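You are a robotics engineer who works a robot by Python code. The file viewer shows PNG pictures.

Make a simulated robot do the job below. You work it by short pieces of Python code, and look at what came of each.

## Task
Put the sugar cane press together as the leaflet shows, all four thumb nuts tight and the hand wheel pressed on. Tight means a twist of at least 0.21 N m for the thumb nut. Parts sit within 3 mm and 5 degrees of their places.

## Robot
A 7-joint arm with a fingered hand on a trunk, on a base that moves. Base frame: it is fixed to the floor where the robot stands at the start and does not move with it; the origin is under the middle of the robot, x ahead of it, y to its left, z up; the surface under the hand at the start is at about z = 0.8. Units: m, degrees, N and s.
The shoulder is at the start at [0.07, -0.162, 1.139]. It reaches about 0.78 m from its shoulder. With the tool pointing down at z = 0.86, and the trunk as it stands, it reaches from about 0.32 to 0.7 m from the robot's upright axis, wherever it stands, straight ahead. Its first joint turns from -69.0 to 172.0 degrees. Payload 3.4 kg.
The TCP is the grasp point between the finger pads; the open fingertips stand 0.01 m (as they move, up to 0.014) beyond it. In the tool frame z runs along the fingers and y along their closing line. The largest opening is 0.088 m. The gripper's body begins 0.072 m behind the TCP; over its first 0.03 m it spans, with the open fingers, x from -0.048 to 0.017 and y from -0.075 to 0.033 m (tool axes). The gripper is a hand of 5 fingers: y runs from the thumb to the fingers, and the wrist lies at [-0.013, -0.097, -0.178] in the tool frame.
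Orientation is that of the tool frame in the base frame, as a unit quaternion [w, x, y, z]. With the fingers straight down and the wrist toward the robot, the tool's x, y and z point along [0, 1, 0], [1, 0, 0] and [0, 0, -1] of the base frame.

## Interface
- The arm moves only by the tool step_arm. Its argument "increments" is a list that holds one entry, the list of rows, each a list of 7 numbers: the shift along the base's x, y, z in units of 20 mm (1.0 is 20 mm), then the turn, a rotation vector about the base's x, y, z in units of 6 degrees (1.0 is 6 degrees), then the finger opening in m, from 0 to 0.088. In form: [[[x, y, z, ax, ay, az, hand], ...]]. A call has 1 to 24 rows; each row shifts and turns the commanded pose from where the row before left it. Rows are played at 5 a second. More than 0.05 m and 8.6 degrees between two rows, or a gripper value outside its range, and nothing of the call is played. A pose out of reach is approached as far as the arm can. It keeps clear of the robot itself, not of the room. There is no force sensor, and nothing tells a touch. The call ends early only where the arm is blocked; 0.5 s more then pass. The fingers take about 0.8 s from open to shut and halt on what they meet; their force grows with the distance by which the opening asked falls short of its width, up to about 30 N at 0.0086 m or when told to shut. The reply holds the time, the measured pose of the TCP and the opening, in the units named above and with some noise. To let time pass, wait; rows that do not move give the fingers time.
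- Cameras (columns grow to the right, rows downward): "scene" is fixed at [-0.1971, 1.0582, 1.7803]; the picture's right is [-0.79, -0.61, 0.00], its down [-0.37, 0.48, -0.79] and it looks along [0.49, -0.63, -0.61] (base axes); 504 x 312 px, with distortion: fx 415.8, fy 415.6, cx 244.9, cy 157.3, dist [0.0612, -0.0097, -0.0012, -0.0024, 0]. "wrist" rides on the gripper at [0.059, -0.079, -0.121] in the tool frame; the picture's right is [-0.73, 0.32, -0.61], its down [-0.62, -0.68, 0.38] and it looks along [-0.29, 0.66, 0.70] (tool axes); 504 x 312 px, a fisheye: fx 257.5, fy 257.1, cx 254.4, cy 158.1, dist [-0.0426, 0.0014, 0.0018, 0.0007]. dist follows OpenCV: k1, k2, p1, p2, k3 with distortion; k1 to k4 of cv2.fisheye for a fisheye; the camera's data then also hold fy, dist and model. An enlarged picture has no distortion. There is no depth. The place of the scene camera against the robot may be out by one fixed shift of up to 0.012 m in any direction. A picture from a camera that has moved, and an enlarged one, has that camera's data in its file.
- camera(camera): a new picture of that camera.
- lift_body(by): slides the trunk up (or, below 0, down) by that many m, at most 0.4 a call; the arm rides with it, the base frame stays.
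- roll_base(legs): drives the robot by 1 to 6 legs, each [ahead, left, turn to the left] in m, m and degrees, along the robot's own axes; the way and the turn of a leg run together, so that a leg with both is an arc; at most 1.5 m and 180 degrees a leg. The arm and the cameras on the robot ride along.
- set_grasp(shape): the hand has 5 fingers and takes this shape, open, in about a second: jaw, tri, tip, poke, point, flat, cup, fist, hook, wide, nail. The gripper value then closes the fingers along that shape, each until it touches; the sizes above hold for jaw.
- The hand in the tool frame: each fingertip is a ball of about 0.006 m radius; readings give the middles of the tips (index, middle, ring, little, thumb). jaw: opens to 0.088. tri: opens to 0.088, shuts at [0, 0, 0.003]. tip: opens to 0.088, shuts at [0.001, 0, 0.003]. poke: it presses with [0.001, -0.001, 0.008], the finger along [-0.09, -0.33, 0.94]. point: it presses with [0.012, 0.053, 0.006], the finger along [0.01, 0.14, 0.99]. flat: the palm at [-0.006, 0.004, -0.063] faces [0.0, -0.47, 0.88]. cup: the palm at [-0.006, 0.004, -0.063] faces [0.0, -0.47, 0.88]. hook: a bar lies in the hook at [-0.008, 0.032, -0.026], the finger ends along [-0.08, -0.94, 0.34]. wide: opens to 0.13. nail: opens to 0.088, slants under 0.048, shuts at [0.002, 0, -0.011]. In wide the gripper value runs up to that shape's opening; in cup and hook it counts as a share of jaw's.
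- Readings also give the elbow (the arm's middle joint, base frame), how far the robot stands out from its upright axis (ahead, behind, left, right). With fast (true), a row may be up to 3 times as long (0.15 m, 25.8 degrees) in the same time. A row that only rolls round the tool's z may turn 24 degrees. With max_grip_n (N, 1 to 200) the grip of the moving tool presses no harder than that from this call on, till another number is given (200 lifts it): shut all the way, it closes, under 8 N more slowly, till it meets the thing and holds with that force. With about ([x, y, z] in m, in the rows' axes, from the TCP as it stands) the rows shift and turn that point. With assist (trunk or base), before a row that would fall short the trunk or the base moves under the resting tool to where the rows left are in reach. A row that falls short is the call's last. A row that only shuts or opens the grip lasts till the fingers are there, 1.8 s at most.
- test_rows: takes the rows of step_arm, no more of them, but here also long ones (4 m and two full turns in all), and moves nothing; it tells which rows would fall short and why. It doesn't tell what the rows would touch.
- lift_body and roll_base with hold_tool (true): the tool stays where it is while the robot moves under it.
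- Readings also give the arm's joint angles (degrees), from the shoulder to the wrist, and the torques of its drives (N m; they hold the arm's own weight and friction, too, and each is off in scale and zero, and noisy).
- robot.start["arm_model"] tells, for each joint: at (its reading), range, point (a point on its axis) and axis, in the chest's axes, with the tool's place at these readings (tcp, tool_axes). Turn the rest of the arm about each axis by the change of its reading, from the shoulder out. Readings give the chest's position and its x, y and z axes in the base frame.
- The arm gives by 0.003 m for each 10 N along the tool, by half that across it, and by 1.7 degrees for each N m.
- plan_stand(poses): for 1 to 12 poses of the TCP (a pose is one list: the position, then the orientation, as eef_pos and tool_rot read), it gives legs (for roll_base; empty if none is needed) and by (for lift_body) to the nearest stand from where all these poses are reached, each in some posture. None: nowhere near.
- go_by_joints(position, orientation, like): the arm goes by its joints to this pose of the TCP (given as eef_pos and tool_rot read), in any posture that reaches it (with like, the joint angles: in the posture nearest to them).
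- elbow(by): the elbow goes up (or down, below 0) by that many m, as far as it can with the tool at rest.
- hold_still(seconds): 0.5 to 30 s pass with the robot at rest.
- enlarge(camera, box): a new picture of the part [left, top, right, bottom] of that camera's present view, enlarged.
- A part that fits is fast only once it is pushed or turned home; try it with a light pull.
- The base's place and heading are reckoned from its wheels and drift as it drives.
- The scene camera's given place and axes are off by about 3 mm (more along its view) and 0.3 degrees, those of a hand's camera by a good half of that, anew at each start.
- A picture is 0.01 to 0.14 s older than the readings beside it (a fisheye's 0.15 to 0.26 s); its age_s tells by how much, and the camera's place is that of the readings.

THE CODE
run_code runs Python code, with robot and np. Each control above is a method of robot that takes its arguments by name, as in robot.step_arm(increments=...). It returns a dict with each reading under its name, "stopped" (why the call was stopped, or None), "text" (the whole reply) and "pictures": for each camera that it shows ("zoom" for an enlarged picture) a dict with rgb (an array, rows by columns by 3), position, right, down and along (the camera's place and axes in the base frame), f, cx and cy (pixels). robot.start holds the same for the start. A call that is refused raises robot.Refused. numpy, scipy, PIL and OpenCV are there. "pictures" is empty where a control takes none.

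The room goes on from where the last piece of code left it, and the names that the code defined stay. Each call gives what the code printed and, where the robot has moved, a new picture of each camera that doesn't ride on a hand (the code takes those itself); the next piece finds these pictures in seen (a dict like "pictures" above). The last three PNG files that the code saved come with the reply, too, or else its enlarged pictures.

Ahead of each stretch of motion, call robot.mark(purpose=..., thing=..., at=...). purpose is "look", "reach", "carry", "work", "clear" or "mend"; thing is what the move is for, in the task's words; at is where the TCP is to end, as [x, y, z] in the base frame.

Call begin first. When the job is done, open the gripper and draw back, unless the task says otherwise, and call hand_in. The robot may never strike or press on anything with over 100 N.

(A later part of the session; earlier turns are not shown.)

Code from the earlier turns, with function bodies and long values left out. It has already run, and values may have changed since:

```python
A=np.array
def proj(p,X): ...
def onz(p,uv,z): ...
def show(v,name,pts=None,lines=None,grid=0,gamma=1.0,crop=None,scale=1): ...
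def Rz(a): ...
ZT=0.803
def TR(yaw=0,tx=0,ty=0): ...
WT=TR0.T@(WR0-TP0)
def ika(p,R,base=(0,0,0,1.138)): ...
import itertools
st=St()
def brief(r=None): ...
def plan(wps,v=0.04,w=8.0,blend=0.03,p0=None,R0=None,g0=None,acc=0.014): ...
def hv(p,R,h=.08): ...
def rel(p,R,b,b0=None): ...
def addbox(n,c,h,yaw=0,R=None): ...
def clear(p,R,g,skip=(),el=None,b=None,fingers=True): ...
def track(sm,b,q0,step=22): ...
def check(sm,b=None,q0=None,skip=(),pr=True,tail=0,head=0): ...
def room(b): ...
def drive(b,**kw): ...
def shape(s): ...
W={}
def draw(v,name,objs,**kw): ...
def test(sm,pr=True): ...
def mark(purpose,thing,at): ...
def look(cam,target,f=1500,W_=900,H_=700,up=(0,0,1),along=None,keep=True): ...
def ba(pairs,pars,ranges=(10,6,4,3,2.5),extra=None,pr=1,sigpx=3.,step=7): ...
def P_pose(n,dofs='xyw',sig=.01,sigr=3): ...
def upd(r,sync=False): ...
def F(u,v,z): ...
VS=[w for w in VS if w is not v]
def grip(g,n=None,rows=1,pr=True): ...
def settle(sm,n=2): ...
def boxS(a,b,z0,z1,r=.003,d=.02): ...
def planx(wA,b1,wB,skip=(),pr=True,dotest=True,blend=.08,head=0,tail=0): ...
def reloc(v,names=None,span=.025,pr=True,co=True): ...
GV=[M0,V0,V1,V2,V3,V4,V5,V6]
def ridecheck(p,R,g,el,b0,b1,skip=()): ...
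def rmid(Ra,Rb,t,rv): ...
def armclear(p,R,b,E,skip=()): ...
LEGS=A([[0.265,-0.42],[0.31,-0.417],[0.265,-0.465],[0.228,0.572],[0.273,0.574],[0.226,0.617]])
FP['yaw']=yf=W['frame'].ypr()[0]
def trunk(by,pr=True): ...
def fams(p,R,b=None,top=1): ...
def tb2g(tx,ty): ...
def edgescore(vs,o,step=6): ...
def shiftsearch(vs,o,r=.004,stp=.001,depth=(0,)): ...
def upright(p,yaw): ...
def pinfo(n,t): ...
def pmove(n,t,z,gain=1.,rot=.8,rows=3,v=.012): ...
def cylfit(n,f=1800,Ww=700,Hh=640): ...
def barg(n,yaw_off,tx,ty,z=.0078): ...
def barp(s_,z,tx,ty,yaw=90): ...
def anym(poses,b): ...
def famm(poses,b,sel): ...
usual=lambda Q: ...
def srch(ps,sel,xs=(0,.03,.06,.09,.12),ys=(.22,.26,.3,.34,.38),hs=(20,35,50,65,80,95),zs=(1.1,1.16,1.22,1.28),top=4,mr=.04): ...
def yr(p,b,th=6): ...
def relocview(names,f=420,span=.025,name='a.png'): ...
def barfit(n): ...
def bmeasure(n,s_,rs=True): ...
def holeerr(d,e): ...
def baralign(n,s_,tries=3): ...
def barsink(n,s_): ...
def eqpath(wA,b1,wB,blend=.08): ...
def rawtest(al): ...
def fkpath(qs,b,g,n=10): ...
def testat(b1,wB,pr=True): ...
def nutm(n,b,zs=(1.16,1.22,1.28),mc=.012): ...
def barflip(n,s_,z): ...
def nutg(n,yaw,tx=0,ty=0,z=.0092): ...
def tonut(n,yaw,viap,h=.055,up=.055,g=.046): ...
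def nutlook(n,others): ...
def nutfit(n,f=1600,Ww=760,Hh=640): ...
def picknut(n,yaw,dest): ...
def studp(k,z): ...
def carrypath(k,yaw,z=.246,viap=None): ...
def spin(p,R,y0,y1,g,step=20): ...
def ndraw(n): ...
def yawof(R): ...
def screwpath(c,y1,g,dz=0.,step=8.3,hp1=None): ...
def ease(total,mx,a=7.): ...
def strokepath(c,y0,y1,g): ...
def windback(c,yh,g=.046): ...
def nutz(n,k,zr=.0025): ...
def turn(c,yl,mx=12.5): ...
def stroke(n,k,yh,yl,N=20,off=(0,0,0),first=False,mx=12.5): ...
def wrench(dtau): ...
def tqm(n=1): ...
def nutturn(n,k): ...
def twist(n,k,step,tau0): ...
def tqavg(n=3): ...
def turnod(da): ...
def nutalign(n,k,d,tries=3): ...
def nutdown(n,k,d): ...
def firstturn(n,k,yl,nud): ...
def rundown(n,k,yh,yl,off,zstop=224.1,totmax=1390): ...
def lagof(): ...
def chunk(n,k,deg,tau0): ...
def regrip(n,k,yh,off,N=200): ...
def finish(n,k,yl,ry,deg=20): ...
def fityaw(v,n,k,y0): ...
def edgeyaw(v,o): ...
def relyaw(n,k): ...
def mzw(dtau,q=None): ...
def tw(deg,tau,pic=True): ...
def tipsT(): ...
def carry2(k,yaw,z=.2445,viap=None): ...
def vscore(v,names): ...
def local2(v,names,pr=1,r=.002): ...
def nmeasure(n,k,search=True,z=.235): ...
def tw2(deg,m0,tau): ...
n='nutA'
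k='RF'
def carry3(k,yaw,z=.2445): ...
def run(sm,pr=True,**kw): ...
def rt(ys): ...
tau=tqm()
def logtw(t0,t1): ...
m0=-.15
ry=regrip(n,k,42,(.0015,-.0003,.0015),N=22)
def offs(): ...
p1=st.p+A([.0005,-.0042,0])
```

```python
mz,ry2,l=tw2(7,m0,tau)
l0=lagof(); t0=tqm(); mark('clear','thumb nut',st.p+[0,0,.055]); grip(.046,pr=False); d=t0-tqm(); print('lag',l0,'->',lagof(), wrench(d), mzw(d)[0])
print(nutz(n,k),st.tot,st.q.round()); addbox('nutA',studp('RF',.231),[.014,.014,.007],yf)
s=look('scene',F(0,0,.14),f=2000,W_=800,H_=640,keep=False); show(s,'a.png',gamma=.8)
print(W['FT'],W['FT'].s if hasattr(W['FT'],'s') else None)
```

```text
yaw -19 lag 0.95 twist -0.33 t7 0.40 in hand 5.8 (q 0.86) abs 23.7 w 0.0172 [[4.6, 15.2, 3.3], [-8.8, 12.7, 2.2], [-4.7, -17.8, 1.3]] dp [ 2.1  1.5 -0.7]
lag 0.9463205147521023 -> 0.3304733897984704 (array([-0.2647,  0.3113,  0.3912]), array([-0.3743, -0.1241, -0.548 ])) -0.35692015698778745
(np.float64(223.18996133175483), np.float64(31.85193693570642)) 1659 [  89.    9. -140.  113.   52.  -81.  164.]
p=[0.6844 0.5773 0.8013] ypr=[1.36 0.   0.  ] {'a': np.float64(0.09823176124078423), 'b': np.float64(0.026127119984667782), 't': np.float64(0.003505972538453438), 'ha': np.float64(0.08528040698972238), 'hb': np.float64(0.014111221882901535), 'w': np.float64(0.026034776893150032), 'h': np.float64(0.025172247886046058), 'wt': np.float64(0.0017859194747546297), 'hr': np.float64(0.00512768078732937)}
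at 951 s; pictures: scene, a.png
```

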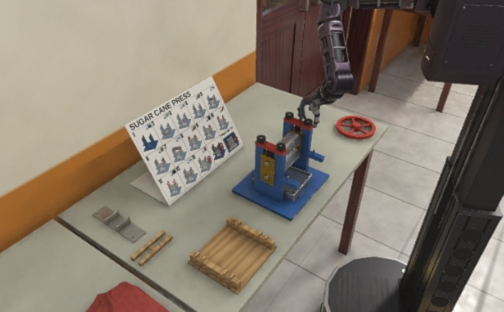

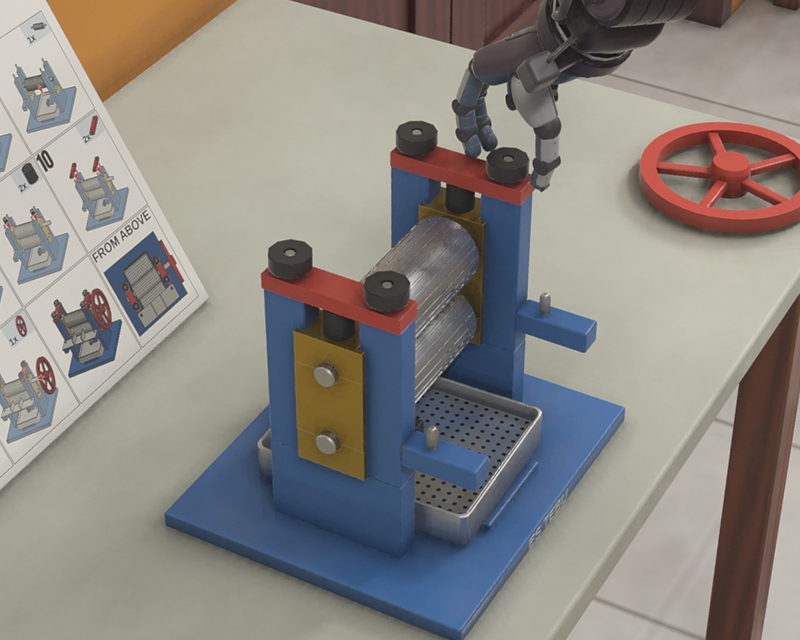

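```python
ft=W['FT']; PF=F(-.0841,0,.1169); RF_=Rz(yf-90); shape0=st.shape; st.shape='jaw'
def ftg(p,R,ty,zg=.0165,dx=0.):
    "tool pose for the feed table at p,R"
    Rt=R@TR(0,0,ty); return A(p)+R@[0,dx,zg]-Rt@[0,0,.002],Rt
for ty in(-30,-22,-15,0,15,22,30):
    p,R=ftg(PF,RF_,ty); w=p+R@WT; c0=clear(p,R,.056); c1=clear(p,R,.075); c2=clear(p+[0,0,.03],R,.056)
    p2,R2=ftg(ft.p,ft.R,ty); c3=clear(p2,R2,.075,('FT','table'))
    tz=[round(float((p2+R2@t)[2]-ZT)*1000,1) for t in ([.005,.034,.003],[-.009,.034,.003],[-.023,.034,0],[-.036,.034,-.012],[0,-.034,.002])]
    print(ty,'wrist u %.3f'%((w-PF)@W['frame'].R)[0],[(round(float(c[0]),3),)+c[1:] for c in(c0,c1,c2,c3)],tz)
```

```text
-30 wrist u 0.079 [(-0.025, 'BAR2', 37), (-0.025, 'BAR2', 37), (-0.012, 'nutB', 37), (0.085, 'H', 21)] [13.1, 20.1, 29.7, 46.6, 16.5]
-22 wrist u 0.056 [(-0.025, 'nutB', 37), (-0.025, 'nutB', 37), (0.005, 'nutB', 37), (0.085, 'H', 21)] [13.7, 18.9, 27.0, 43.0, 16.5]
-15 wrist u 0.034 [(-0.009, 'nutB', 37), (-0.009, 'nutB', 37), (0.017, 'nutC', 34), (0.085, 'H', 21)] [14.2, 17.9, 24.4, 39.3, 16.5]
0 wrist u -0.013 [(0.008, 'nutC', 37), (0.008, 'nutC', 37), (0.031, 'postRF', 2), (0.085, 'H', 21)] [15.5, 15.5, 18.5, 30.5, 16.5]
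15 wrist u -0.059 [(0.021, 'nutC', 37), (0.021, 'nutC', 37), (0.037, 'postRF', 2), (0.081, 'leaflet', 33)] [16.8, 13.2, 12.5, 20.7, 16.5]
22 wrist u -0.079 [(0.029, 'nutC', 37), (0.028, 'armR', 14), (0.039, 'postRF', 2), (0.068, 'leaflet', 34)] [17.4, 12.2, 9.7, 16.0, 16.5]
30 wrist u -0.101 [(0.035, 'armR', 13), (0.027, 'armR', 14), (0.042, 'postRF', 3), (0.053, 'leaflet', 34)] [18.1, 11.1, 6.7, 10.6, 16.5]
at 951 s; pictures: none, as the robot has not moved
```

```python
import time
TY=15; pk=ftg(ft.p,ft.R,TY,.0175); pl=ftg(PF,RF_,TY,.0175); anyq=lambda Q:np.ones(len(Q),bool)
t0=time.time()
print('pick',srch(hv(*pk,.07),usual,xs=(-.03,0,.03,.06,.09),ys=(.22,.26,.3,.34,.38,.42),hs=(20,35,50,65,80),zs=(1.1,1.16,1.22),top=8))
print(time.time()-t0)
print('place usual',srch(hv(*pl,.05),usual,xs=(-.2,-.12,-.06,0,.06),ys=(.1,.2,.3,.38,.46),hs=(-80,-60,-40,-20,0,20,40),zs=(1.1,1.2,1.3,1.4),top=10))
print(time.time()-t0); print(LEGS)
```

```text
pick [(45, (0, 0.34, 80, 1.22), 0.063), (45, (-0.03, 0.38, 80, 1.16), 0.06), (42, (0.03, 0.34, 80, 1.16), 0.043), (42, (-0.03, 0.34, 80, 1.1), 0.085), (41, (0.03, 0.34, 80, 1.22), 0.043), (40, (0, 0.34, 80, 1.1), 0.063), (39, (-0.03, 0.38, 80, 1.1), 0.06), (38, (0, 0.34, 65, 1.22), 0.063)]
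2.4411981105804443
place usual [(24, (-0.2, 0.46, 40, 1.3), 0.18), (20, (-0.2, 0.46, 40, 1.2), 0.18), (18, (-0.2, 0.46, 40, 1.4), 0.18), (17, (-0.2, 0.46, -20, 1.4), 0.18), (15, (-0.12, 0.46, -40, 1.4), 0.104), (15, (-0.2, 0.46, -40, 1.3), 0.18), (15, (-0.2, 0.46, -40, 1.2), 0.18), (14, (-0.06, 0.46, 40, 1.4), 0.047), (14, (-0.12, 0.46, -40, 1.1), 0.104), (14, (-0.2, 0.46, 20, 1.4), 0.18)]
5.852579593658447
[[ 0.265 -0.42 ]
 [ 0.31  -0.417]
 [ 0.265 -0.465]
 [ 0.228  0.572]
 [ 0.273  0.574]
 [ 0.226  0.617]]
at 951 s; pictures: none, as the robot has not moved
```

```python
res=[]
for b in itertools.product((-.16,-.12,-.08,-.04,0,.03),(.34,.38,.42,.46,.5,.54),(20,30,40,50,60,70,80)):
    if room(b+(1.15,))<.04: continue
    a=max((famm(hv(*pk,.07),b+(z,),usual),z) for z in(1.05,1.1,1.16,1.22))
    if a[0]<4: continue
    c=max((famm(hv(*pl,.05),b+(z,),usual),z) for z in(1.1,1.2,1.3,1.36,1.42))
    res.append((round(min(a[0],c[0])),b,(round(a[0]),a[1]),(round(c[0]),c[1]),round(float(room(b+(1.15,))),3)))
res.sort(reverse=True)
for r_ in res[:12]: print(r_)
```

```text
(23, (-0.08, 0.5, 50), (32, 1.1), (23, 1.3), 0.054)
(22, (-0.08, 0.54, 40), (32, 1.05), (22, 1.36), 0.048)
(22, (-0.08, 0.5, 40), (28, 1.05), (22, 1.36), 0.054)
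(20, (-0.08, 0.54, 50), (35, 1.1), (20, 1.3), 0.048)
(20, (-0.08, 0.46, 40), (23, 1.05), (20, 1.42), 0.066)
(17, (-0.08, 0.46, 50), (30, 1.05), (17, 1.36), 0.066)
(17, (-0.12, 0.46, 60), (17, 1.05), (19, 1.3), 0.104)
(16, (-0.08, 0.42, 50), (28, 1.05), (16, 1.36), 0.081)
(16, (-0.12, 0.54, 50), (16, 1.05), (25, 1.3), 0.087)
(16, (-0.12, 0.5, 60), (19, 1.05), (16, 1.2), 0.093)
(16, (-0.12, 0.42, 70), (16, 1.05), (16, 1.2), 0.118)
(15, (-0.04, 0.38, 70), (37, 1.16), (15, 1.42), 0.068)
at 951 s; pictures: none, as the robot has not moved
```

```python
FTS=boxS(.098,.026,0,.0035,.002,.025)+[[s*.026,y_,.023,.002] for s in(1,-1) for y_ in(-.024,0,.024)]
for b in((-.08,.46,45),(-.08,.5,45),(-.09,.48,50)):
    print(b,'room',round(float(room(b+(1.1,))),3)); fams(*pk,b+(1.08,)); print('  place'); fams(*pl,b+(1.33,))
```

```text
(-0.08, 0.46, 45) room 0.066
   26 [ 80   5  94  57 -54 -53 -26] [0.33 0.57 1.03] q3 range 29.0 145.0
   11 [ 48  33   4  57  18 -70  27] [0.35 0.42 0.93] q3 range 4.0 24.0
   2 [  48   33    4   57 -162   70 -153] [0.35 0.42 0.93] q3 range 4.0 4.0
   26 [ 93   9 120  57 106  39 145] [0.35 0.56 1.08] q3 range 64.0 145.0
   26 [ 61  54 -55  57  53 -54  52] [0.38 0.36 1.  ] q3 range -143.0 -2.0
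   26 [  61   54  -55   57 -127   54 -128] [0.38 0.36 1.  ] q3 range -143.0 -2.0
  place
   16 [ 42  15 131 119 -16 -64 -16] [0.28 0.45 1.1 ] q3 range 69.0 147.0
   25 [ 139   78  117  119    8  -54 -129] [0.32 0.2  1.35] q3 range 45.0 145.0
   25 [ -41  102  -63  119    8  -54 -129] [0.32 0.2  1.35] q3 range -147.0 -50.0
(-0.08, 0.5, 45) room 0.054
   31 [ 89  10 110  61 -62 -48 -39] [0.35 0.59 1.06] q3 range 42.0 143.0
   11 [ 43  39   3  61  25 -70  27] [0.35 0.43 0.93] q3 range 3.0 9.0
   9 [  43   39    3   61 -155   70 -153] [0.35 0.43 0.93] q3 range 3.0 9.0
   31 [ 89  10 110  61 118  48 141] [0.35 0.59 1.06] q3 range 56.0 143.0
   31 [  89   62 -111   61   77  -36   60] [0.38 0.37 1.07] q3 range -147.0 -2.0
   31 [  89   62 -111   61 -103   36 -120] [0.38 0.37 1.07] q3 range -147.0 -2.0
  place
   18 [ 115   76  129  113   -2  -48 -113] [0.34 0.26 1.34] q3 range 85.0 146.0
   31 [ 133   78  116  113    0  -48 -120] [0.33 0.25 1.35] q3 range 51.0 116.0
   1 [ 45  28 137 113 163  62 152] [0.32 0.44 1.13] q3 range 132.0 142.0
   1 [ -65  104  -51  113   -2  -48 -113] [0.34 0.26 1.34] q3 range -51.0 -51.0
   31 [ -25  101  -82  113    2  -48 -128] [0.31 0.23 1.36] q3 range -146.0 -64.0
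   1 [  94  142 -142  113 -163   62  -32] [0.06 0.13 1.29] q3 range -145.0 -140.0
(-0.09, 0.48, 50) room 0.069
   27 [ 83  14 101  58 -56 -52 -33] [0.34 0.59 1.04] q3 range 36.0 143.0
   13 [ 42  45   2  58  28 -68  29] [0.35 0.42 0.94] q3 range 2.0 31.0
   12 [  42   45    2   58 -152   68 -151] [0.35 0.42 0.94] q3 range 2.0 12.0
   27 [ 88  15 110  58 116  47 143] [0.35 0.58 1.06] q3 range 59.0 143.0
   27 [ 53  62 -45  58  55 -53  48] [0.37 0.37 1.  ] q3 range -146.0 -3.0
   27 [  53   62  -45   58 -125   53 -132] [0.37 0.37 1.  ] q3 range -146.0 -3.0
  place
   23 [ 119   78  124  113   -1  -48 -111] [0.34 0.27 1.34] q3 range 87.0 146.0
   28 [ 142   80  106  113    1  -48 -119] [0.33 0.25 1.35] q3 range 52.0 106.0
   1 [ 43  30 139 113 163  62 154] [0.31 0.44 1.13] q3 range 132.0 145.0
   5 [ -61  102  -56  113   -1  -48 -111] [0.34 0.27 1.34] q3 range -56.0 -56.0
   31 [ -10   99  -98  113    3  -48 -126] [0.31 0.23 1.35] q3 range -147.0 -74.0
   1 [  90  142 -144  113 -163   62  -24] [0.09 0.12 1.31] q3 range -146.0 -142.0
at 951 s; pictures: none, as the robot has not moved
```

```python
def ftcarry(b,z0,z1,q0,mid=(0,0,0),fr=.5,pr=True):
    p0=pk[0]+[0,0,.03+z1-z0]; pa=pl[0]+[0,0,.07]
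    sm=plan([((p0+pa)/2+mid,rmid(pk[1],pl[1],fr,[0,0,0]),0.),(pa,pl[1],0.),(pl[0],pl[1],0.)],p0=p0,R0=pk[1],g0=0.,blend=.08)
    m,qs,es=track(sm,b+(z1,),q0)
    if qs is None: return m,-1,sm,None
    cl=[clear(p,R,.056,('FT',),es[i],b+(z1,)) for i,(p,R,g) in enumerate(sm[:-3])]
    return m,min(cl),sm,qs
out=[]
for b in((-.08,.46,45),(-.08,.5,45),(-.09,.48,50),(-.08,.5,55),(-.08,.46,55),(-.05,.42,60),(-.04,.38,70)):
  for z0 in(1.10,1.16):
    Q,mm,E=ika(pk[0]+[0,0,.03],pk[1],b+(z0,)); kk=usual(Q)&(Q[:,5]<0)
    if not kk.any(): continue
    q0=Q[kk][np.argmin(np.abs(Q[kk][:,2]+100))]
    for z1 in(1.3,1.36,1.42):
      for mid in((0,0,0),(-.06,.04,0),(0,0,.05)):
        m,c,sm,qs=ftcarry(b,z0,z1,q0,mid)
        if qs is not None: out.append((round(m),b,z0,z1,mid,round(float(c[0]),3),c[1],qs[[0,len(qs)//2,-1]].round().astype(int).tolist()))
out.sort(key=lambda a:-a[0])
for r_ in out[:12]: print(r_)
print(len(out))
```

```text
(9, (-0.08, 0.5, 45), 1.1, 1.3, (0, 0, 0), -0.014, 'nutB', [[72, 66, -80, 65, 64, -47, 60], [60, 117, -100, 129, 32, -65, 143], [78, 135, -138, 117, 19, -59, 161]])
(9, (-0.08, 0.5, 45), 1.16, 1.3, (0, 0, 0.05), -0.012, 'nutC', [[61, 61, -72, 60, 60, -42, 59], [59, 119, -96, 130, 35, -65, 141], [78, 135, -138, 117, 19, -59, 161]])
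(8, (-0.08, 0.46, 45), 1.1, 1.3, (0, 0, 0), -0.014, 'nutB', [[70, 59, -74, 62, 59, -51, 61], [48, 111, -88, 132, 34, -71, 151], [84, 136, -139, 124, 19, -69, 159]])
(8, (-0.09, 0.48, 50), 1.1, 1.3, (0, 0, 0), -0.014, 'nutB', [[69, 69, -76, 63, 64, -47, 59], [54, 119, -98, 128, 32, -63, 148], [78, 138, -139, 118, 20, -59, 163]])
(8, (-0.09, 0.48, 50), 1.16, 1.3, (0, 0, 0), -0.013, 'postLB', [[62, 65, -77, 57, 64, -39, 60], [55, 116, -103, 126, 29, -62, 152], [78, 138, -139, 118, 20, -59, 163]])
(8, (-0.09, 0.48, 50), 1.16, 1.3, (0, 0, 0.05), -0.012, 'nutC', [[75, 65, -99, 57, 72, -33, 64], [53, 121, -95, 129, 35, -63, 146], [78, 138, -139, 118, 20, -59, 163]])
(7, (-0.08, 0.46, 45), 1.16, 1.3, (0, 0, 0.05), -0.012, 'nutC', [[65, 56, -76, 56, 59, -43, 62], [47, 113, -85, 133, 36, -71, 148], [84, 136, -139, 124, 19, -69, 159]])
(7, (-0.08, 0.5, 45), 1.16, 1.42, (0, 0, 0), -0.013, 'nutB', [[60, 61, -71, 59, 60, -41, 59], [-55, 47, 34, 117, 15, -74, 114], [-44, 10, 53, 96, 1, -60, 101]])
(7, (-0.09, 0.48, 50), 1.1, 1.3, (0, 0, 0.05), -0.01, 'nutC', [[69, 69, -76, 63, 65, -47, 59], [62, 125, -95, 131, 40, -67, 138], [78, 138, -139, 118, 20, -59, 163]])
(7, (-0.09, 0.48, 50), 1.16, 1.3, (-0.06, 0.04, 0), -0.011, 'BAR2', [[57, 64, -66, 57, 60, -41, 58], [58, 114, -107, 137, 24, -73, 158], [78, 138, -139, 118, 20, -59, 163]])
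(6, (-0.08, 0.46, 45), 1.1, 1.3, (0, 0, 0.05), -0.01, 'nutC', [[70, 59, -74, 62, 59, -51, 61], [47, 116, -82, 134, 40, -72, 146], [84, 136, -139, 124, 19, -69, 159]])
(6, (-0.09, 0.48, 50), 1.16, 1.42, (0, 0, 0), -0.013, 'nutB', [[56, 64, -66, 56, 61, -41, 57], [-57, 45, 37, 116, 15, -74, 115], [-46, 7, 54, 96, 1, -62, 104]])
39
at 951 s; pictures: none, as the robot has not moved
```

```python
conv=lambda Q:(Q[:,2]<-30)&(Q[:,0]>5)&(Q[:,6]>-20)&(Q[:,5]<0)
for ty,zg in((15,.0175),(23,.019)):
    pl_=ftg(PF,RF_,ty,zg); pk_=ftg(ft.p,ft.R,ty,zg)
    print(ty,'place',srch(hv(*pl_,.05),conv,xs=(-.26,-.2,-.14,-.1,-.06,-.02),ys=(.3,.38,.46,.54,.6),hs=(-60,-45,-30,-15,0,15,30),zs=(1.1,1.2,1.3,1.4),top=10))
    print(ty,'pick',srch(hv(*pk_,.07),conv,xs=(-.14,-.11,-.08,-.05),ys=(.42,.46,.5,.54,.58),hs=(20,35,50,65,80),zs=(1.05,1.1,1.16),top=8))
```

```text
15 place [(33, (-0.26, 0.6, 30, 1.2), 0.224), (30, (-0.2, 0.6, 15, 1.4), 0.164), (29, (-0.26, 0.54, 30, 1.4), 0.227), (28, (-0.14, 0.6, 15, 1.2), 0.104), (28, (-0.2, 0.6, 30, 1.2), 0.164), (28, (-0.26, 0.54, 30, 1.3), 0.227), (27, (-0.2, 0.6, 30, 1.3), 0.164), (27, (-0.26, 0.54, 30, 1.2), 0.227), (26, (-0.1, 0.6, 15, 1.2), 0.064), (26, (-0.14, 0.6, 15, 1.3), 0.104)]
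15 pick [(42, (-0.05, 0.42, 80, 1.16), 0.055), (41, (-0.08, 0.54, 65, 1.05), 0.048), (41, (-0.08, 0.5, 65, 1.05), 0.054), (40, (-0.08, 0.58, 65, 1.05), 0.046), (39, (-0.05, 0.42, 65, 1.16), 0.055), (39, (-0.08, 0.54, 65, 1.1), 0.048), (39, (-0.08, 0.5, 65, 1.1), 0.054), (38, (-0.05, 0.42, 80, 1.1), 0.055)]
23 place [(35, (-0.26, 0.6, 30, 1.2), 0.224), (28, (-0.2, 0.6, 0, 1.4), 0.164), (28, (-0.26, 0.6, 15, 1.3), 0.224), (27, (-0.2, 0.6, 15, 1.2), 0.164), (26, (-0.1, 0.6, -30, 1.4), 0.064), (26, (-0.14, 0.6, 15, 1.2), 0.104), (26, (-0.14, 0.6, -45, 1.3), 0.104), (26, (-0.2, 0.6, 30, 1.2), 0.164), (26, (-0.2, 0.6, 15, 1.4), 0.164), (26, (-0.26, 0.6, 0, 1.3), 0.224)]
23 pick [(43, (-0.08, 0.5, 65, 1.05), 0.054), (42, (-0.08, 0.54, 65, 1.05), 0.048), (41, (-0.05, 0.42, 65, 1.16), 0.055), (39, (-0.08, 0.58, 65, 1.05), 0.046), (39, (-0.08, 0.46, 65, 1.05), 0.066), (38, (-0.05, 0.42, 50, 1.1), 0.055), (38, (-0.08, 0.5, 65, 1.1), 0.054), (38, (-0.08, 0.42, 80, 1.05), 0.081)]
at 951 s; pictures: none, as the robot has not moved
```

```python
for ty,zg in((15,.0175),(22,.019)):
    pl_=ftg(PF,RF_,ty,zg)
    r_=srch(hv(*pl_,.05),conv,xs=(-.3,-.25,-.2,-.15,-.1),ys=(.34,.40,.46,.5),hs=(-50,-35,-20,0,15,30,45),zs=(1.1,1.2,1.3,1.4),top=14); print(ty,r_)
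    for m_,b,rm in r_[:3]:
        Q,mm,E=ika(*pl_,b); kk=conv(Q); j=mm[kk].argmax(); print('   ',b,Q[kk][j].round(),E[kk][j].round(2),'armclear',armclear(*pl_,b,E[kk][j:j+1]).round(3))
s=look('scene',A([-.02,.45,0]),f=420,W_=900,H_=700,keep=False)
circ_=lambda c,r:[[c[0]+r*np.cos(t),c[1]+r*np.sin(t),0] for t in np.linspace(0,6.28,50)]
show(s,'a.png',pts=A(circ_((-.08,.46),.262)+circ_((-.2,.46),.262)))
```

```text
15 [(28, (-0.3, 0.5, 45, 1.2), 0.271), (27, (-0.3, 0.5, 45, 1.3), 0.271), (26, (-0.3, 0.46, 45, 1.2), 0.278), (23, (-0.3, 0.5, 30, 1.4), 0.271), (22, (-0.25, 0.5, 45, 1.2), 0.221), (22, (-0.25, 0.5, 0, 1.4), 0.221), (22, (-0.3, 0.46, 45, 1.3), 0.278), (22, (-0.3, 0.46, 30, 1.4), 0.278), (22, (-0.3, 0.46, 15, 1.4), 0.278), (21, (-0.25, 0.46, 45, 1.2), 0.229), (20, (-0.25, 0.5, 45, 1.3), 0.221), (20, (-0.25, 0.5, 30, 1.3), 0.221), (20, (-0.25, 0.5, 15, 1.4), 0.221), (19, (-0.2, 0.5, 30, 1.2), 0.172)]
    (-0.3, 0.5, 45, 1.2) [ 28. 112. -82.  86.  68. -47. 139.] [0.04 0.2  1.28] armclear [0.068]
    (-0.3, 0.5, 45, 1.3) [  64.   99. -120.   75.   57.  -46.  145.] [0.06 0.2  1.3 ] armclear [0.068]
    (-0.3, 0.46, 45, 1.2) [ 28. 112. -78.  93.  64. -55. 145.] [0.05 0.16 1.28] armclear [0.068]
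22 [(26, (-0.3, 0.5, 45, 1.2), 0.271), (24, (-0.3, 0.5, 30, 1.4), 0.271), (22, (-0.3, 0.5, 15, 1.4), 0.271), (21, (-0.3, 0.5, 30, 1.1), 0.271), (21, (-0.3, 0.46, 45, 1.2), 0.278), (20, (-0.25, 0.5, 45, 1.2), 0.221), (20, (-0.25, 0.5, 30, 1.1), 0.221), (19, (-0.1, 0.5, -50, 1.4), 0.074), (19, (-0.1, 0.5, -50, 1.1), 0.074), (19, (-0.15, 0.5, -35, 1.4), 0.123), (19, (-0.15, 0.5, -50, 1.3), 0.123), (19, (-0.2, 0.5, -35, 1.3), 0.172), (19, (-0.25, 0.5, 0, 1.4), 0.221), (19, (-0.25, 0.5, -20, 1.3), 0.221)]
    (-0.3, 0.5, 45, 1.2) [ 51. 114. -96.  91.  54. -52. 146.] [0.01 0.17 1.26] armclear [0.082]
    (-0.3, 0.5, 30, 1.4) [  9.  67. -43.  60.  29. -52. 143.] [0.01 0.18 1.27] armclear [0.082]
    (-0.3, 0.5, 15, 1.4) [ 52.  55. -95.  53.  38. -50. 147.] [0.02 0.18 1.27] armclear [0.082]
at 951 s; pictures: a.png
```

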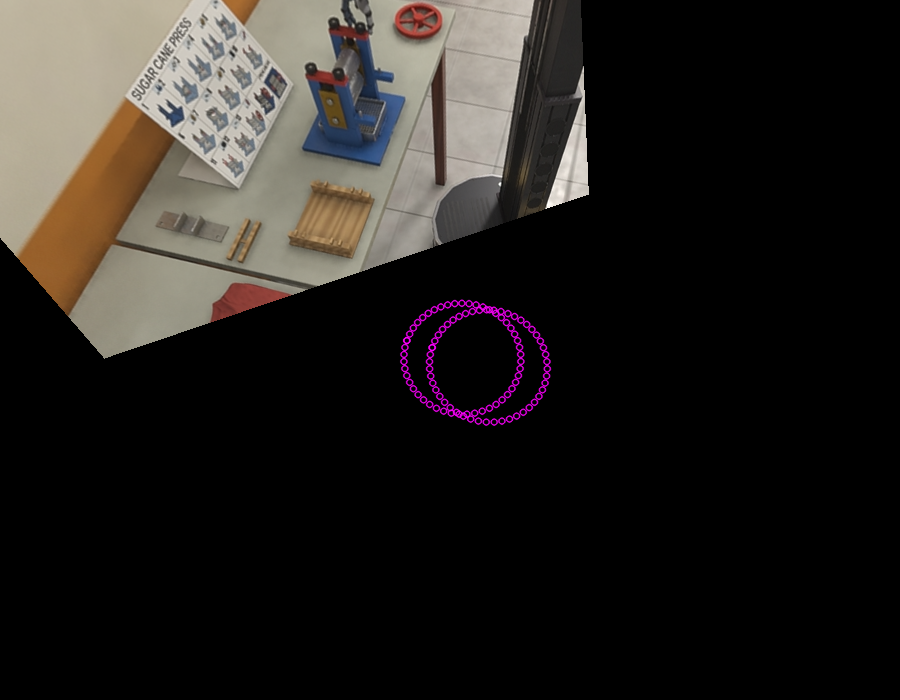

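```python
print(len(VS),len(GV))
xs=np.arange(.3,-.9,-.002); ys=np.arange(1.2,-.9,-.002); X,Y=np.meshgrid(xs,ys,indexing='ij'); P=np.c_[X.ravel(),Y.ravel(),np.zeros(X.size)]
need=A([[x,y,0] for x in np.arange(-.55,.0,.05) for y in np.arange(.3,.8,.05)])
sc=[]
for i,w in enumerate(VS):
    if w.get('cam')!='wrist': continue
    fr=(need-w['position'])@w['along']>0; uv=proj(w,need); H_,W_=w['rgb'].shape[:2]; ok=fr&(uv[:,0]>0)&(uv[:,0]<W_-1)&(uv[:,1]>0)&(uv[:,1]<H_-1)
    if ok.any(): ok[ok]=w['rgb'][uv[ok,1].astype(int),uv[ok,0].astype(int)].sum(1)>0
    sc.append((int(ok.sum()),i))
sc.sort(reverse=True); print(sc[:10],len(need))
for j,(c_,i) in enumerate(sc[:2]):
    show(VS[i],'ab'[j]+'.png',pts=A(circ_((-.08,.46),.262)+circ_((-.28,.48),.262)),gamma=.8)
```

```text
304 12
[(110, 302), (110, 300), (110, 298), (110, 296), (110, 294), (110, 292), (110, 235), (107, 288), (107, 286), (107, 284)] 110
at 951 s; pictures: a.png, b.png
```

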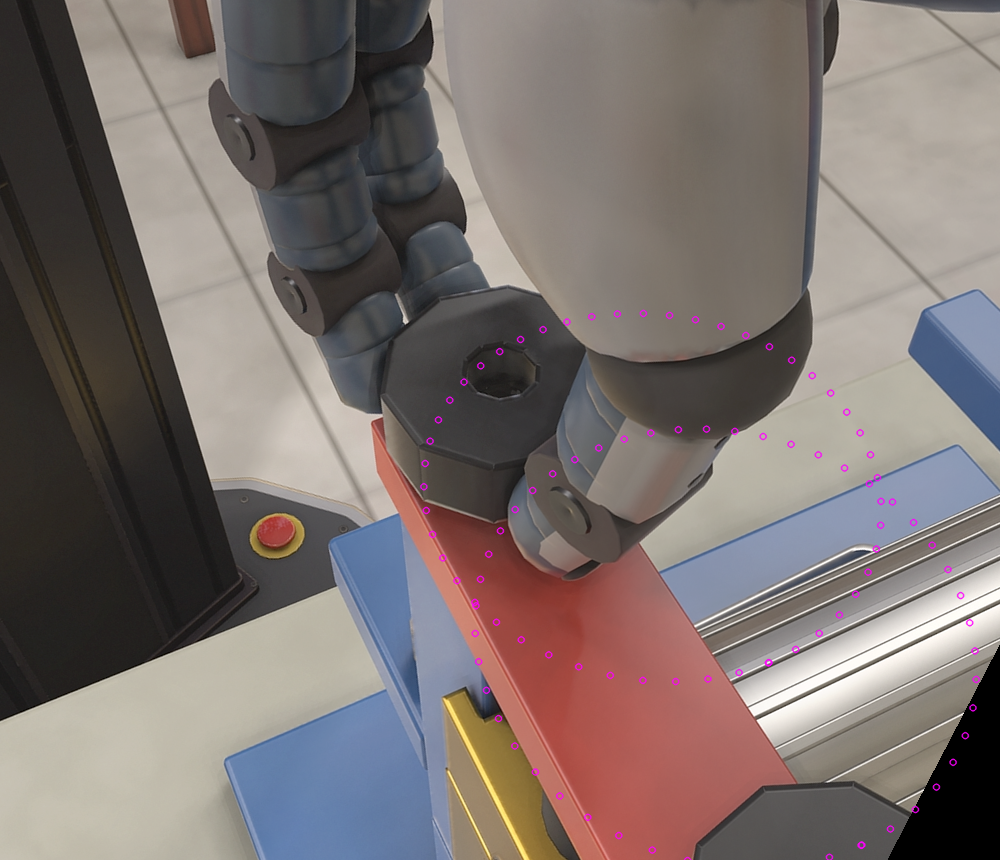

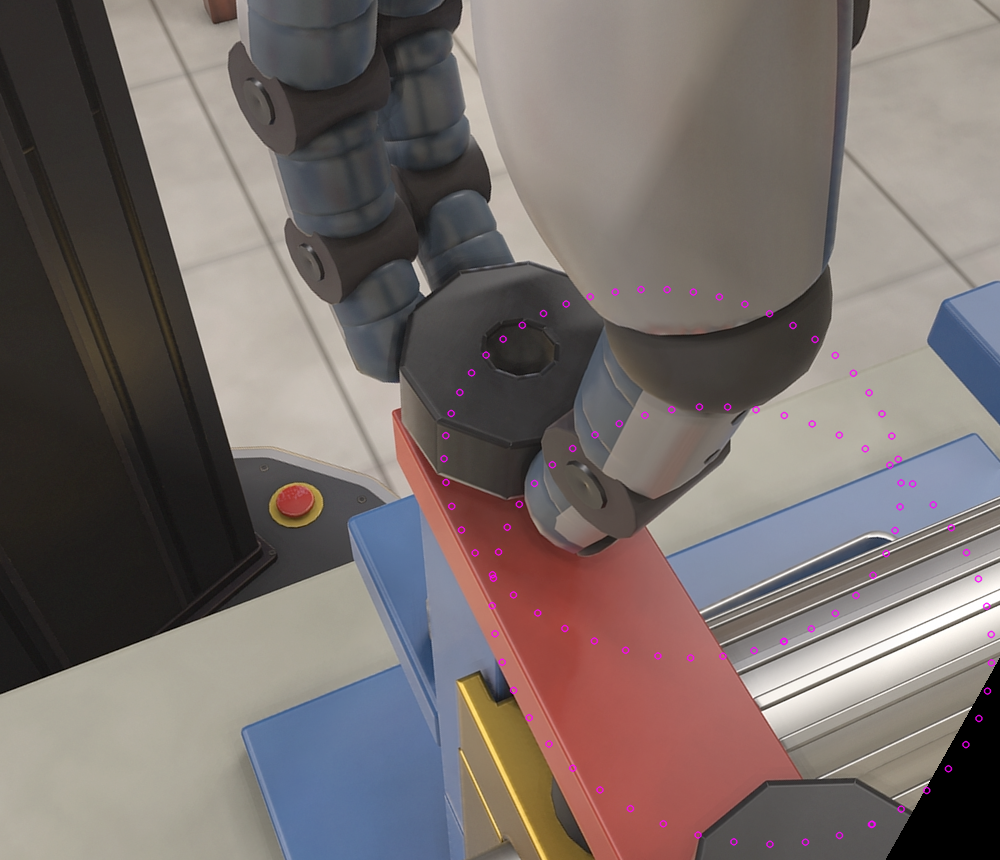

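```python
st.shape='jaw'; TY=15; ZG=.0175; pk=ftg(ft.p,ft.R,TY,ZG); pl=ftg(PF,RF_,TY,ZG)
b0=st.base; G=.076
for bx_ in((-.08,.46,50),(-.08,.44,55),(-.07,.42,60)):
    b1=bx_+(b0[3],); z2=1.11
    wA=[(st.p+[0,0,.07],None,.046)]; ph=pk[0]+[0,0,.075+b0[3]-z2]
    m,c,al=planx(wA,b1,[(ph,pk[1],G)],skip=('FT',),head=2,dotest=False); print(rawtest(al)[:150])
    print('  down',[round(float(famm([(pk[0]+[0,0,h],pk[1])],bx_+(z2,),conv))) for h in(.075,0)],clear(*pk,G,('FT','table')))
for bx_,z0 in(((-.08,.46,50),1.11),):
  for b2 in((-.27,.49,40,1.25),(-.29,.49,45,1.25),(-.25,.5,40,1.22),(-.3,.48,45,1.22)):
    Q,mm,E=ika(pk[0]+[0,0,.03],pk[1],bx_+(z0,)); kk=conv(Q); q0=Q[kk][np.argmin(np.abs(Q[kk][:,2]+100))]
    p1,R1=rel(pk[0]+[0,0,.03],pk[1],bx_+(z0,),b2); pa=pl[0]+[0,0,.06]
    sm=plan([(A([.27,.3,1.05]),rmid(R1,pl[1],.6,[0,0,0]),0.),(pa,pl[1],0.),(pl[0],pl[1],0.)],p0=p1,R0=R1,g0=0.,blend=.08); m,qs,es=track(sm,b2,q0)
    print(b2,p1.round(2),round(m),None if qs is None else (qs[-1].round(),min(clear(p,R,.056,('FT',),es[i],b2) for i,(p,R,g) in enumerate(sm[:-3]))))
st.shape='tri'
```

```text
rows 5 15 margin 2.7 after drive [0.24 0.72 1.11] clear [(0.037, 'nutA', 9), (0.058, 'nutC', 20), (0.162, 'wall', 2)] room 0.066 end q [  95   66 -109   64   75  -44   62]
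every row is in reach
  down [34, 27] (0.08095436109455276, 'leaflet', 33)
rows 5 16 margin 2.2 after drive [0.21 0.73 1.11] clear [(0.037, 'nutA', 9), (0.058, 'nutC', 20), (0.162, 'wall', 2)] room 0.073 end q [  96   71 -110   65   74  -44   64]
every row is in reach
  down [36, 29] (0.08095436109455276, 'leaflet', 33)
rows 5 16 margin 1.5 after drive [0.2  0.73 1.11] clear [(0.037, 'nutA', 9), (0.058, 'nutC', 20), (0.162, 'wall', 2)] room 0.073 end q [ 100   77 -114   69   70  -46   68]
every row is in reach
  down [33, 35] (0.08095436109455276, 'leaflet', 33)
(-0.27, 0.49, 40, 1.25) [0.5  0.47 0.99] -2 None
(-0.29, 0.49, 45, 1.25) [0.48 0.54 0.99] -2 None
(-0.25, 0.5, 40, 1.22) [0.52 0.48 0.96] -2 None
(-0.3, 0.48, 45, 1.22) [0.47 0.53 0.96] -2 None
at 951 s; pictures: scene
```

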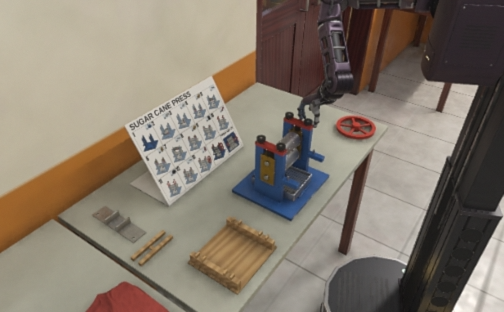

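```python
st.shape='jaw'; bx_,z0=(-.08,.45,52),1.11
Q,mm,E=ika(pk[0]+[0,0,.03],pk[1],bx_+(z0,)); kk=conv(Q); q0=Q[kk][np.argmin(np.abs(Q[kk][:,2]+100))]; print(q0.round())
hp_=(ft.p-pk[0])@pk[1]; hR_=pk[1].T@ft.R; hs_=A(FTS); st.held=np.c_[hp_+hs_[:,:3]@hR_.T,hs_[:,3]]
out=[]; t0=time.time()
for b2 in((-.27,.49,40,1.25),(-.3,.48,45,1.25),(-.27,.49,25,1.33),(-.27,.49,10,1.36),(-.2,.49,-20,1.33)):
    p1,R1=rel(pk[0]+[0,0,.03],pk[1],bx_+(z0,),b2); pa=pl[0]+[0,0,.06]
    for vp,fr in itertools.product(((.27,.3,1.05),(.36,.33,1.09),(.32,.3,1.0),(.26,.25,1.0),(.36,.27,1.1)),(.35,.5,.65)):
        sm=plan([(A(vp),rmid(R1,pl[1],fr,[0,0,0]),0.),(pa,pl[1],0.),(pl[0],pl[1],0.)],p0=p1,R0=R1,g0=0.,blend=.08); m,qs,es=track(sm,b2,q0)
        if qs is not None:
            c=min(clear(p,R,.056,('FT',),es[i],b2) for i,(p,R,g) in enumerate(sm[:-5])); out.append((round(m),b2,p1.round(2).tolist(),vp,fr,round(float(c[0]),3),c[1],qs[-1].round().astype(int).tolist()))
out.sort(key=lambda a:-a[0]-min(a[5]-.02,0)*300)
for r_ in out[:10]: print(r_)
print(len(out),time.time()-t0); st.shape='tri'; st.held=np.zeros((0,4))
```

```text
[ 82.  67. -99.  61.  70. -41.  64.]
(26, (-0.3, 0.48, 45, 1.25), [0.47, 0.51, 0.99], (0.26, 0.25, 1.0), 0.5, -0.007, 'TB1', [38, 105, -91, 85, 60, -50, 146])
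(27, (-0.3, 0.48, 45, 1.25), [0.47, 0.51, 0.99], (0.32, 0.3, 1.0), 0.35, -0.011, 'roll2', [51, 106, -99, 85, 57, -54, 143])
(25, (-0.3, 0.48, 45, 1.25), [0.47, 0.51, 0.99], (0.36, 0.27, 1.1), 0.35, -0.005, 'nutC', [38, 105, -91, 85, 60, -50, 146])
(26, (-0.3, 0.48, 45, 1.25), [0.47, 0.51, 0.99], (0.26, 0.25, 1.0), 0.35, -0.009, 'postLF', [38, 105, -91, 85, 60, -50, 146])
(23, (-0.27, 0.49, 40, 1.25), [0.5, 0.46, 0.99], (0.36, 0.27, 1.1), 0.35, -0.006, 'BAR2', [40, 105, -89, 92, 54, -55, 148])
(23, (-0.3, 0.48, 45, 1.25), [0.47, 0.51, 0.99], (0.27, 0.3, 1.05), 0.35, -0.007, 'BAR2', [51, 106, -99, 85, 57, -54, 143])
(24, (-0.27, 0.49, 40, 1.25), [0.5, 0.46, 0.99], (0.32, 0.3, 1.0), 0.35, -0.011, 'roll2', [40, 105, -89, 92, 54, -55, 148])
(22, (-0.27, 0.49, 40, 1.25), [0.5, 0.46, 0.99], (0.26, 0.25, 1.0), 0.35, -0.01, 'postLF', [40, 105, -89, 92, 54, -55, 148])
(22, (-0.3, 0.48, 45, 1.25), [0.47, 0.51, 0.99], (0.32, 0.3, 1.0), 0.5, -0.011, 'roll2', [38, 105, -91, 85, 60, -50, 146])
(20, (-0.3, 0.48, 45, 1.25), [0.47, 0.51, 0.99], (0.27, 0.3, 1.05), 0.5, -0.006, 'BAR2', [51, 106, -99, 85, 57, -54, 143])
67 5.300757646560669
at 951 s; pictures: none, as the robot has not moved
```

```python
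b1=(-.08,.45,52,st.base[3])
sm=plan([(st.p+[0,0,.045],None,.046),(st.p+[.03,-.01,.085],TR(-8),.06)],blend=.03); check(sm,head=2); assert test(sm)
mark('clear','thumb nut',sm[-1][0]); run(sm); mark('reach','feed table',pk[0]); shape('jaw')
print(ridecheck(st.p,st.R,.088,st.el,st.base,b1)); drive(b1); st.stand+=1
v=look('wrist',A([.5,.55,ZT]),f=420,W_=1000,H_=760); draw(v,'a.png',[W['rack'],W['FT'],W['frame']],gamma=.8,step=8)
```

```text
rows 5 margin 3.8 end q [ 105   17 -140  125   51  -76  153] clear [(0.05, 'nutA', 20, 2), (0.066, 'nutD', 4, 3), (0.072, 'nutD', 4, 4)]
test(5 rows): every row is in reach
t 952.3 p [0.3831 0.0049 1.1191] dp [ 3.2  2.6 -1.4] dr [-0.1 -0.1  0.5] w 0.0572 q [ 108   16 -141  125   53  -75  152] el [ 0.4  -0.14  1.49] base [-0.047 -0.09  25.368  1.42 ] 
jaw 0.0814 [[0.0043, 0.0492, 0.002], [-0.0103, 0.0494, 0.0035], [-0.0231, 0.0439, 0.0015], [-0.0368, 0.0397, -0.0114], [0.0002, -0.0499, 0.0006]]
((0.0834814033200556, 'nutB', 9, np.float64(0.232)), np.float64(0.069))
t 957.4 p [0.2457 0.7461 1.1189] dp [0. 0. 0.] dr [0. 0. 0.] w 0.0815 q [ 108   16 -141  125   53  -75  152] el [0.29 0.61 1.49] base [-0.086  0.46  53.868  1.421]
at 960 s; pictures: scene, a.png
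```

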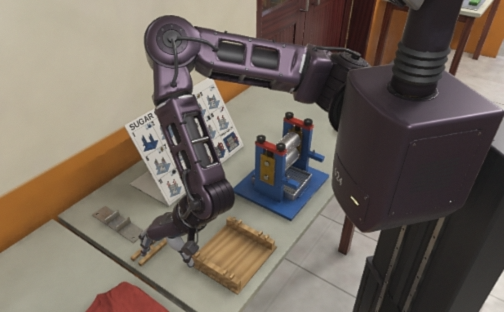

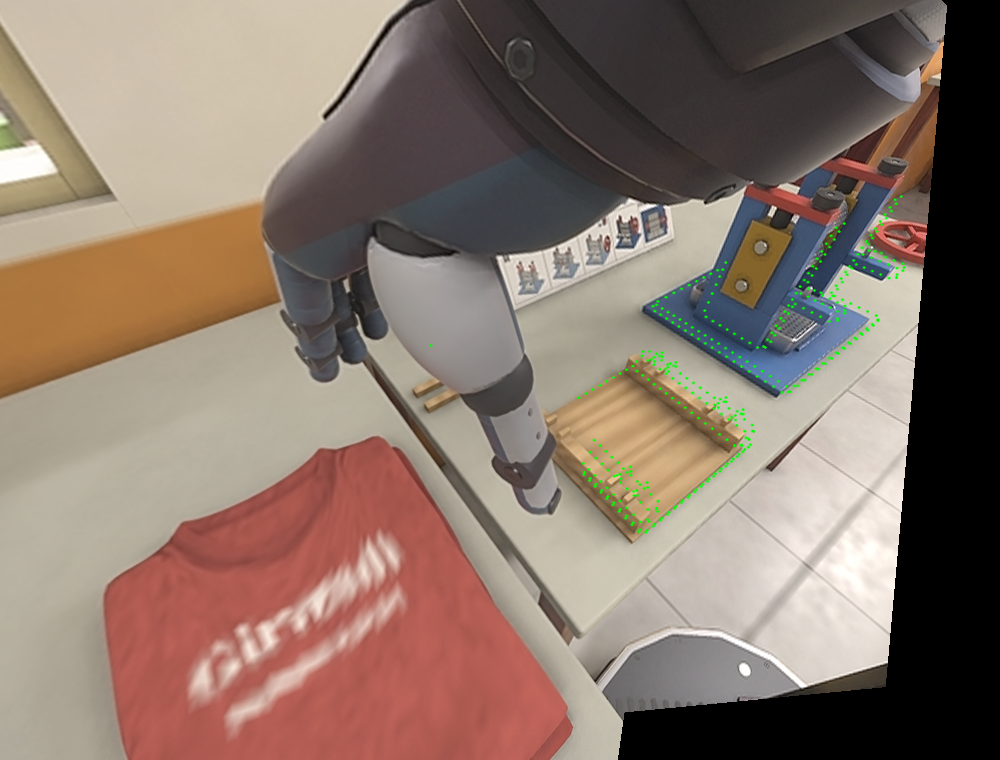

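```python
v=look('wrist',A([.36,.27,.85]),f=700,W_=1000,H_=800); reloc(v,['frame','rack','BAR1','BAR2'],span=.03); draw(v,'a.png',[W['rack'],W['frame'],W['BAR1'],W['BAR2']],gamma=.8,step=8); st.p=st.mp.copy(); st.R=st.mR.copy(); brief()
```

```text
ba n 493 median |r| 0.30 px inl 0.95
reloc shift mm [  5.7 -15.1   0.7] deg -0.85
t 957.4 p [0.2514 0.731  1.1196] dp [0. 0. 0.] dr [0. 0. 0.] w 0.0815 q [ 108   16 -141  125   53  -75  152] el [0.29 0.61 1.49] base [-0.087  0.449 53.014  1.421]
at 965 s; pictures: a.png
```

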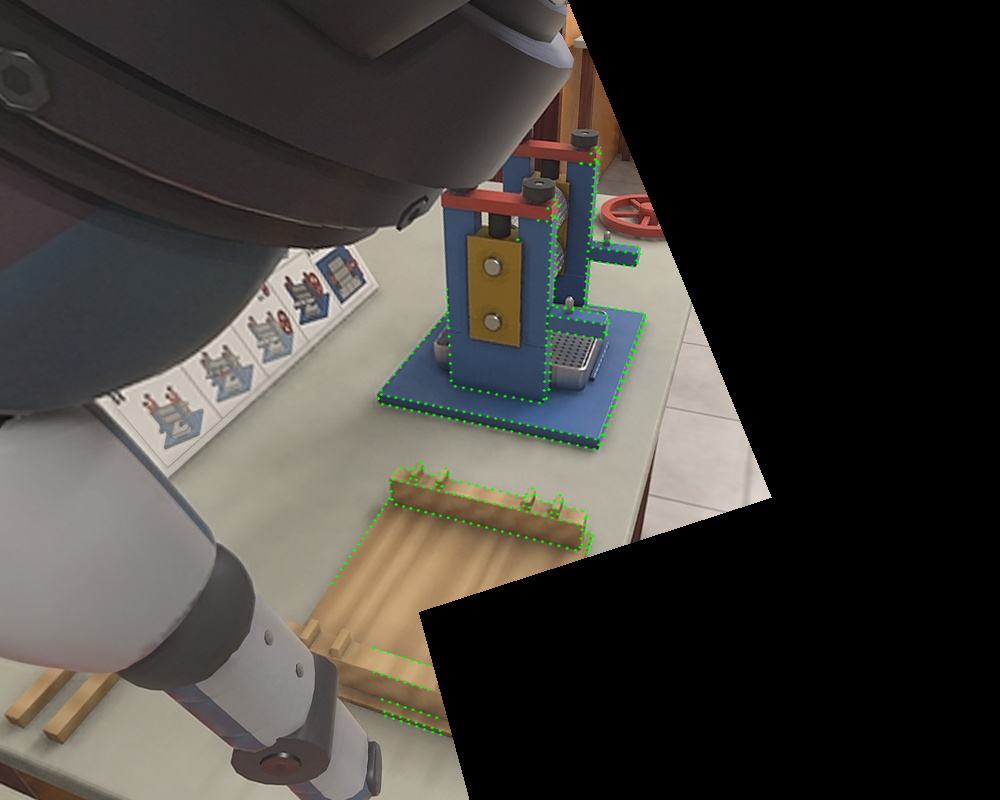

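```python
upd(robot.hold_still(seconds=.5),sync=True); n='FT'; o=ft; z2=1.11; G=.076
dz=st.base[3]-z2; ph=pk[0]+[0,0,.07+dz]; sm=plan([(ph,pk[1],G)],v=.045); check(sm); assert test(sm)
mark('reach','feed table',pk[0]); run(sm); b2=st.base[:3]+(z2,); print(ridecheck(st.p,st.R,G,st.el,st.base,b2,('FT',))); assert testat(b2,[(pk[0],pk[1],G)])
trunk(pk[0][2]+.07-st.p[2]); upd(robot.hold_still(seconds=.5)); brief()
v=look('wrist',o.p+[0,0,.01],f=600,W_=1100,H_=900); draw(v,'a.png',[o],gamma=.8,step=8)
```

```text
rows 14 margin 6.3 end q [  92   68 -106   60   76  -44   60] clear [(0.162, 'wall', 2, 13), (0.169, 'wall', 2, 12), (0.185, 'leaflet', 19, 11)]
test(14 rows): every row is in reach
t 971.6 p [0.6816 0.5758 1.2009] dp [-2.8 -1.   0.4] dr [-0.1  0.1  0.2] w 0.0747 q [  99   68 -115   63   77  -43   62] el [0.38 0.37 1.42] base [-0.085  0.446 53.014  1.415] 
((0.08267901361522002, 'table', 14, np.float64(0.075)), np.float64(0.075))
5 every row is in reach
trunk -0.30979999999999985 got [  -1.71    0.49 -309.73] [-0.02  0.03  0.05] t 976.0 w 0.0747 
t 976.5 p [0.68   0.5763 0.8907] dp [-4.4 -0.5 -0. ] dr [-0.1  0.2  0.3] w 0.0747 q [ 102   68 -119   64   78  -42   63] el [0.38 0.37 1.12] base [-0.086  0.446 53.014  1.103]
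at 977 s; pictures: scene, a.png
```

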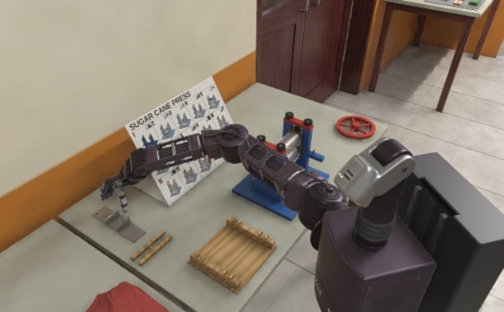

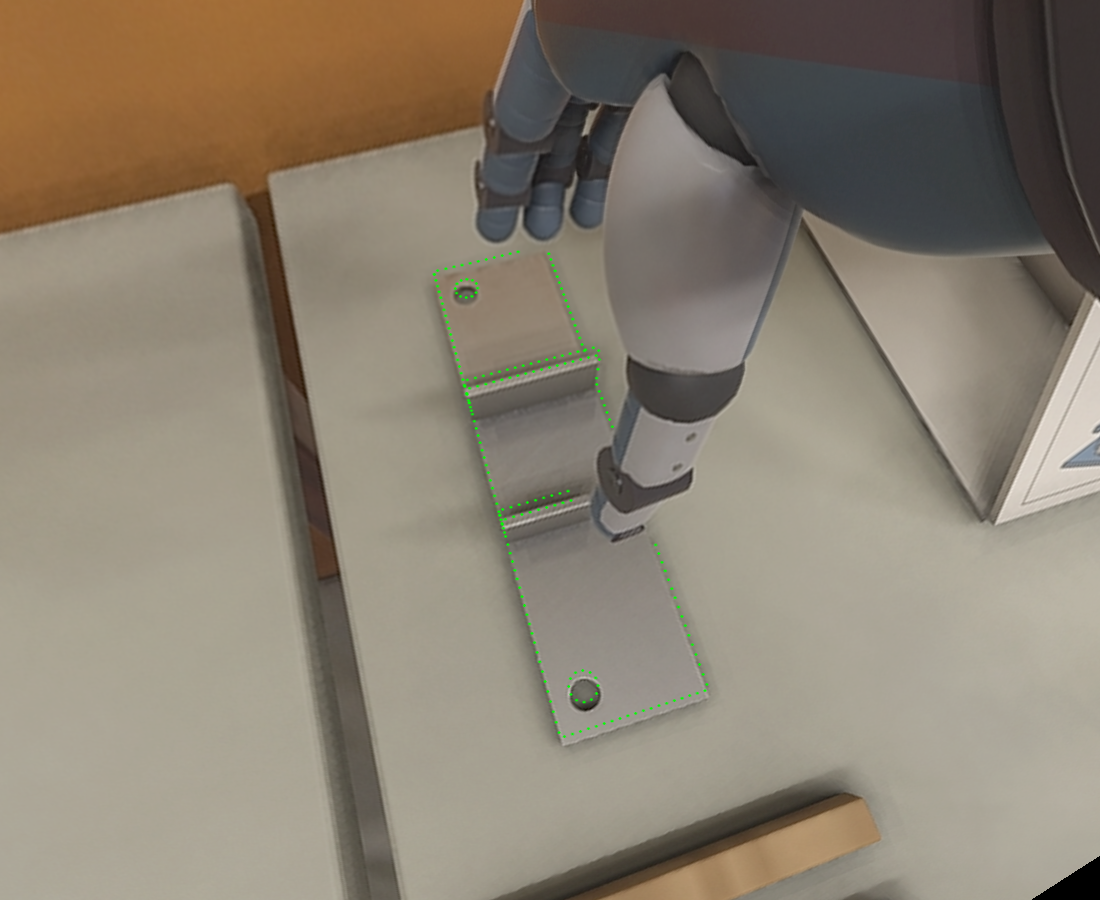

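```python
p0=o.p.copy(); shiftsearch([v],o,.006); o.p=onz(v,proj(v,o.p)[0],ZT); ba([(v,o)],P_pose(n,'xyw',.004,2),ranges=(8,5,3,2.5),step=5); print(o,((o.p-p0)*1000).round(1))
v2=look('wrist',o.p+[0,0,.01],f=1100,W_=800,H_=1100); ba([(v2,o)],P_pose(n,'xyw',.004,2),ranges=(6,4,3),step=5); print(o); draw(v2,'a.png',[o],gamma=.8,step=10)
pk=ftg(o.p,o.R,TY,ZG); print(pk[0],(st.mp-st.p)*1000)
```

```text
shifted [-1.  2.  0.] 4.73
ba n 284 median |r| 0.58 px inl 0.76
p=[0.6814 0.5778 0.8013] ypr=[1.64 0.   0.  ] [-3.1  0.5  0. ]
ba n 387 median |r| 0.58 px inl 0.86
p=[0.6813 0.5777 0.8013] ypr=[1.72 0.   0.  ]
[0.6813 0.5771 0.8207] [-4.4432 -0.5047 -0.0219]
at 977 s; pictures: a.png
```

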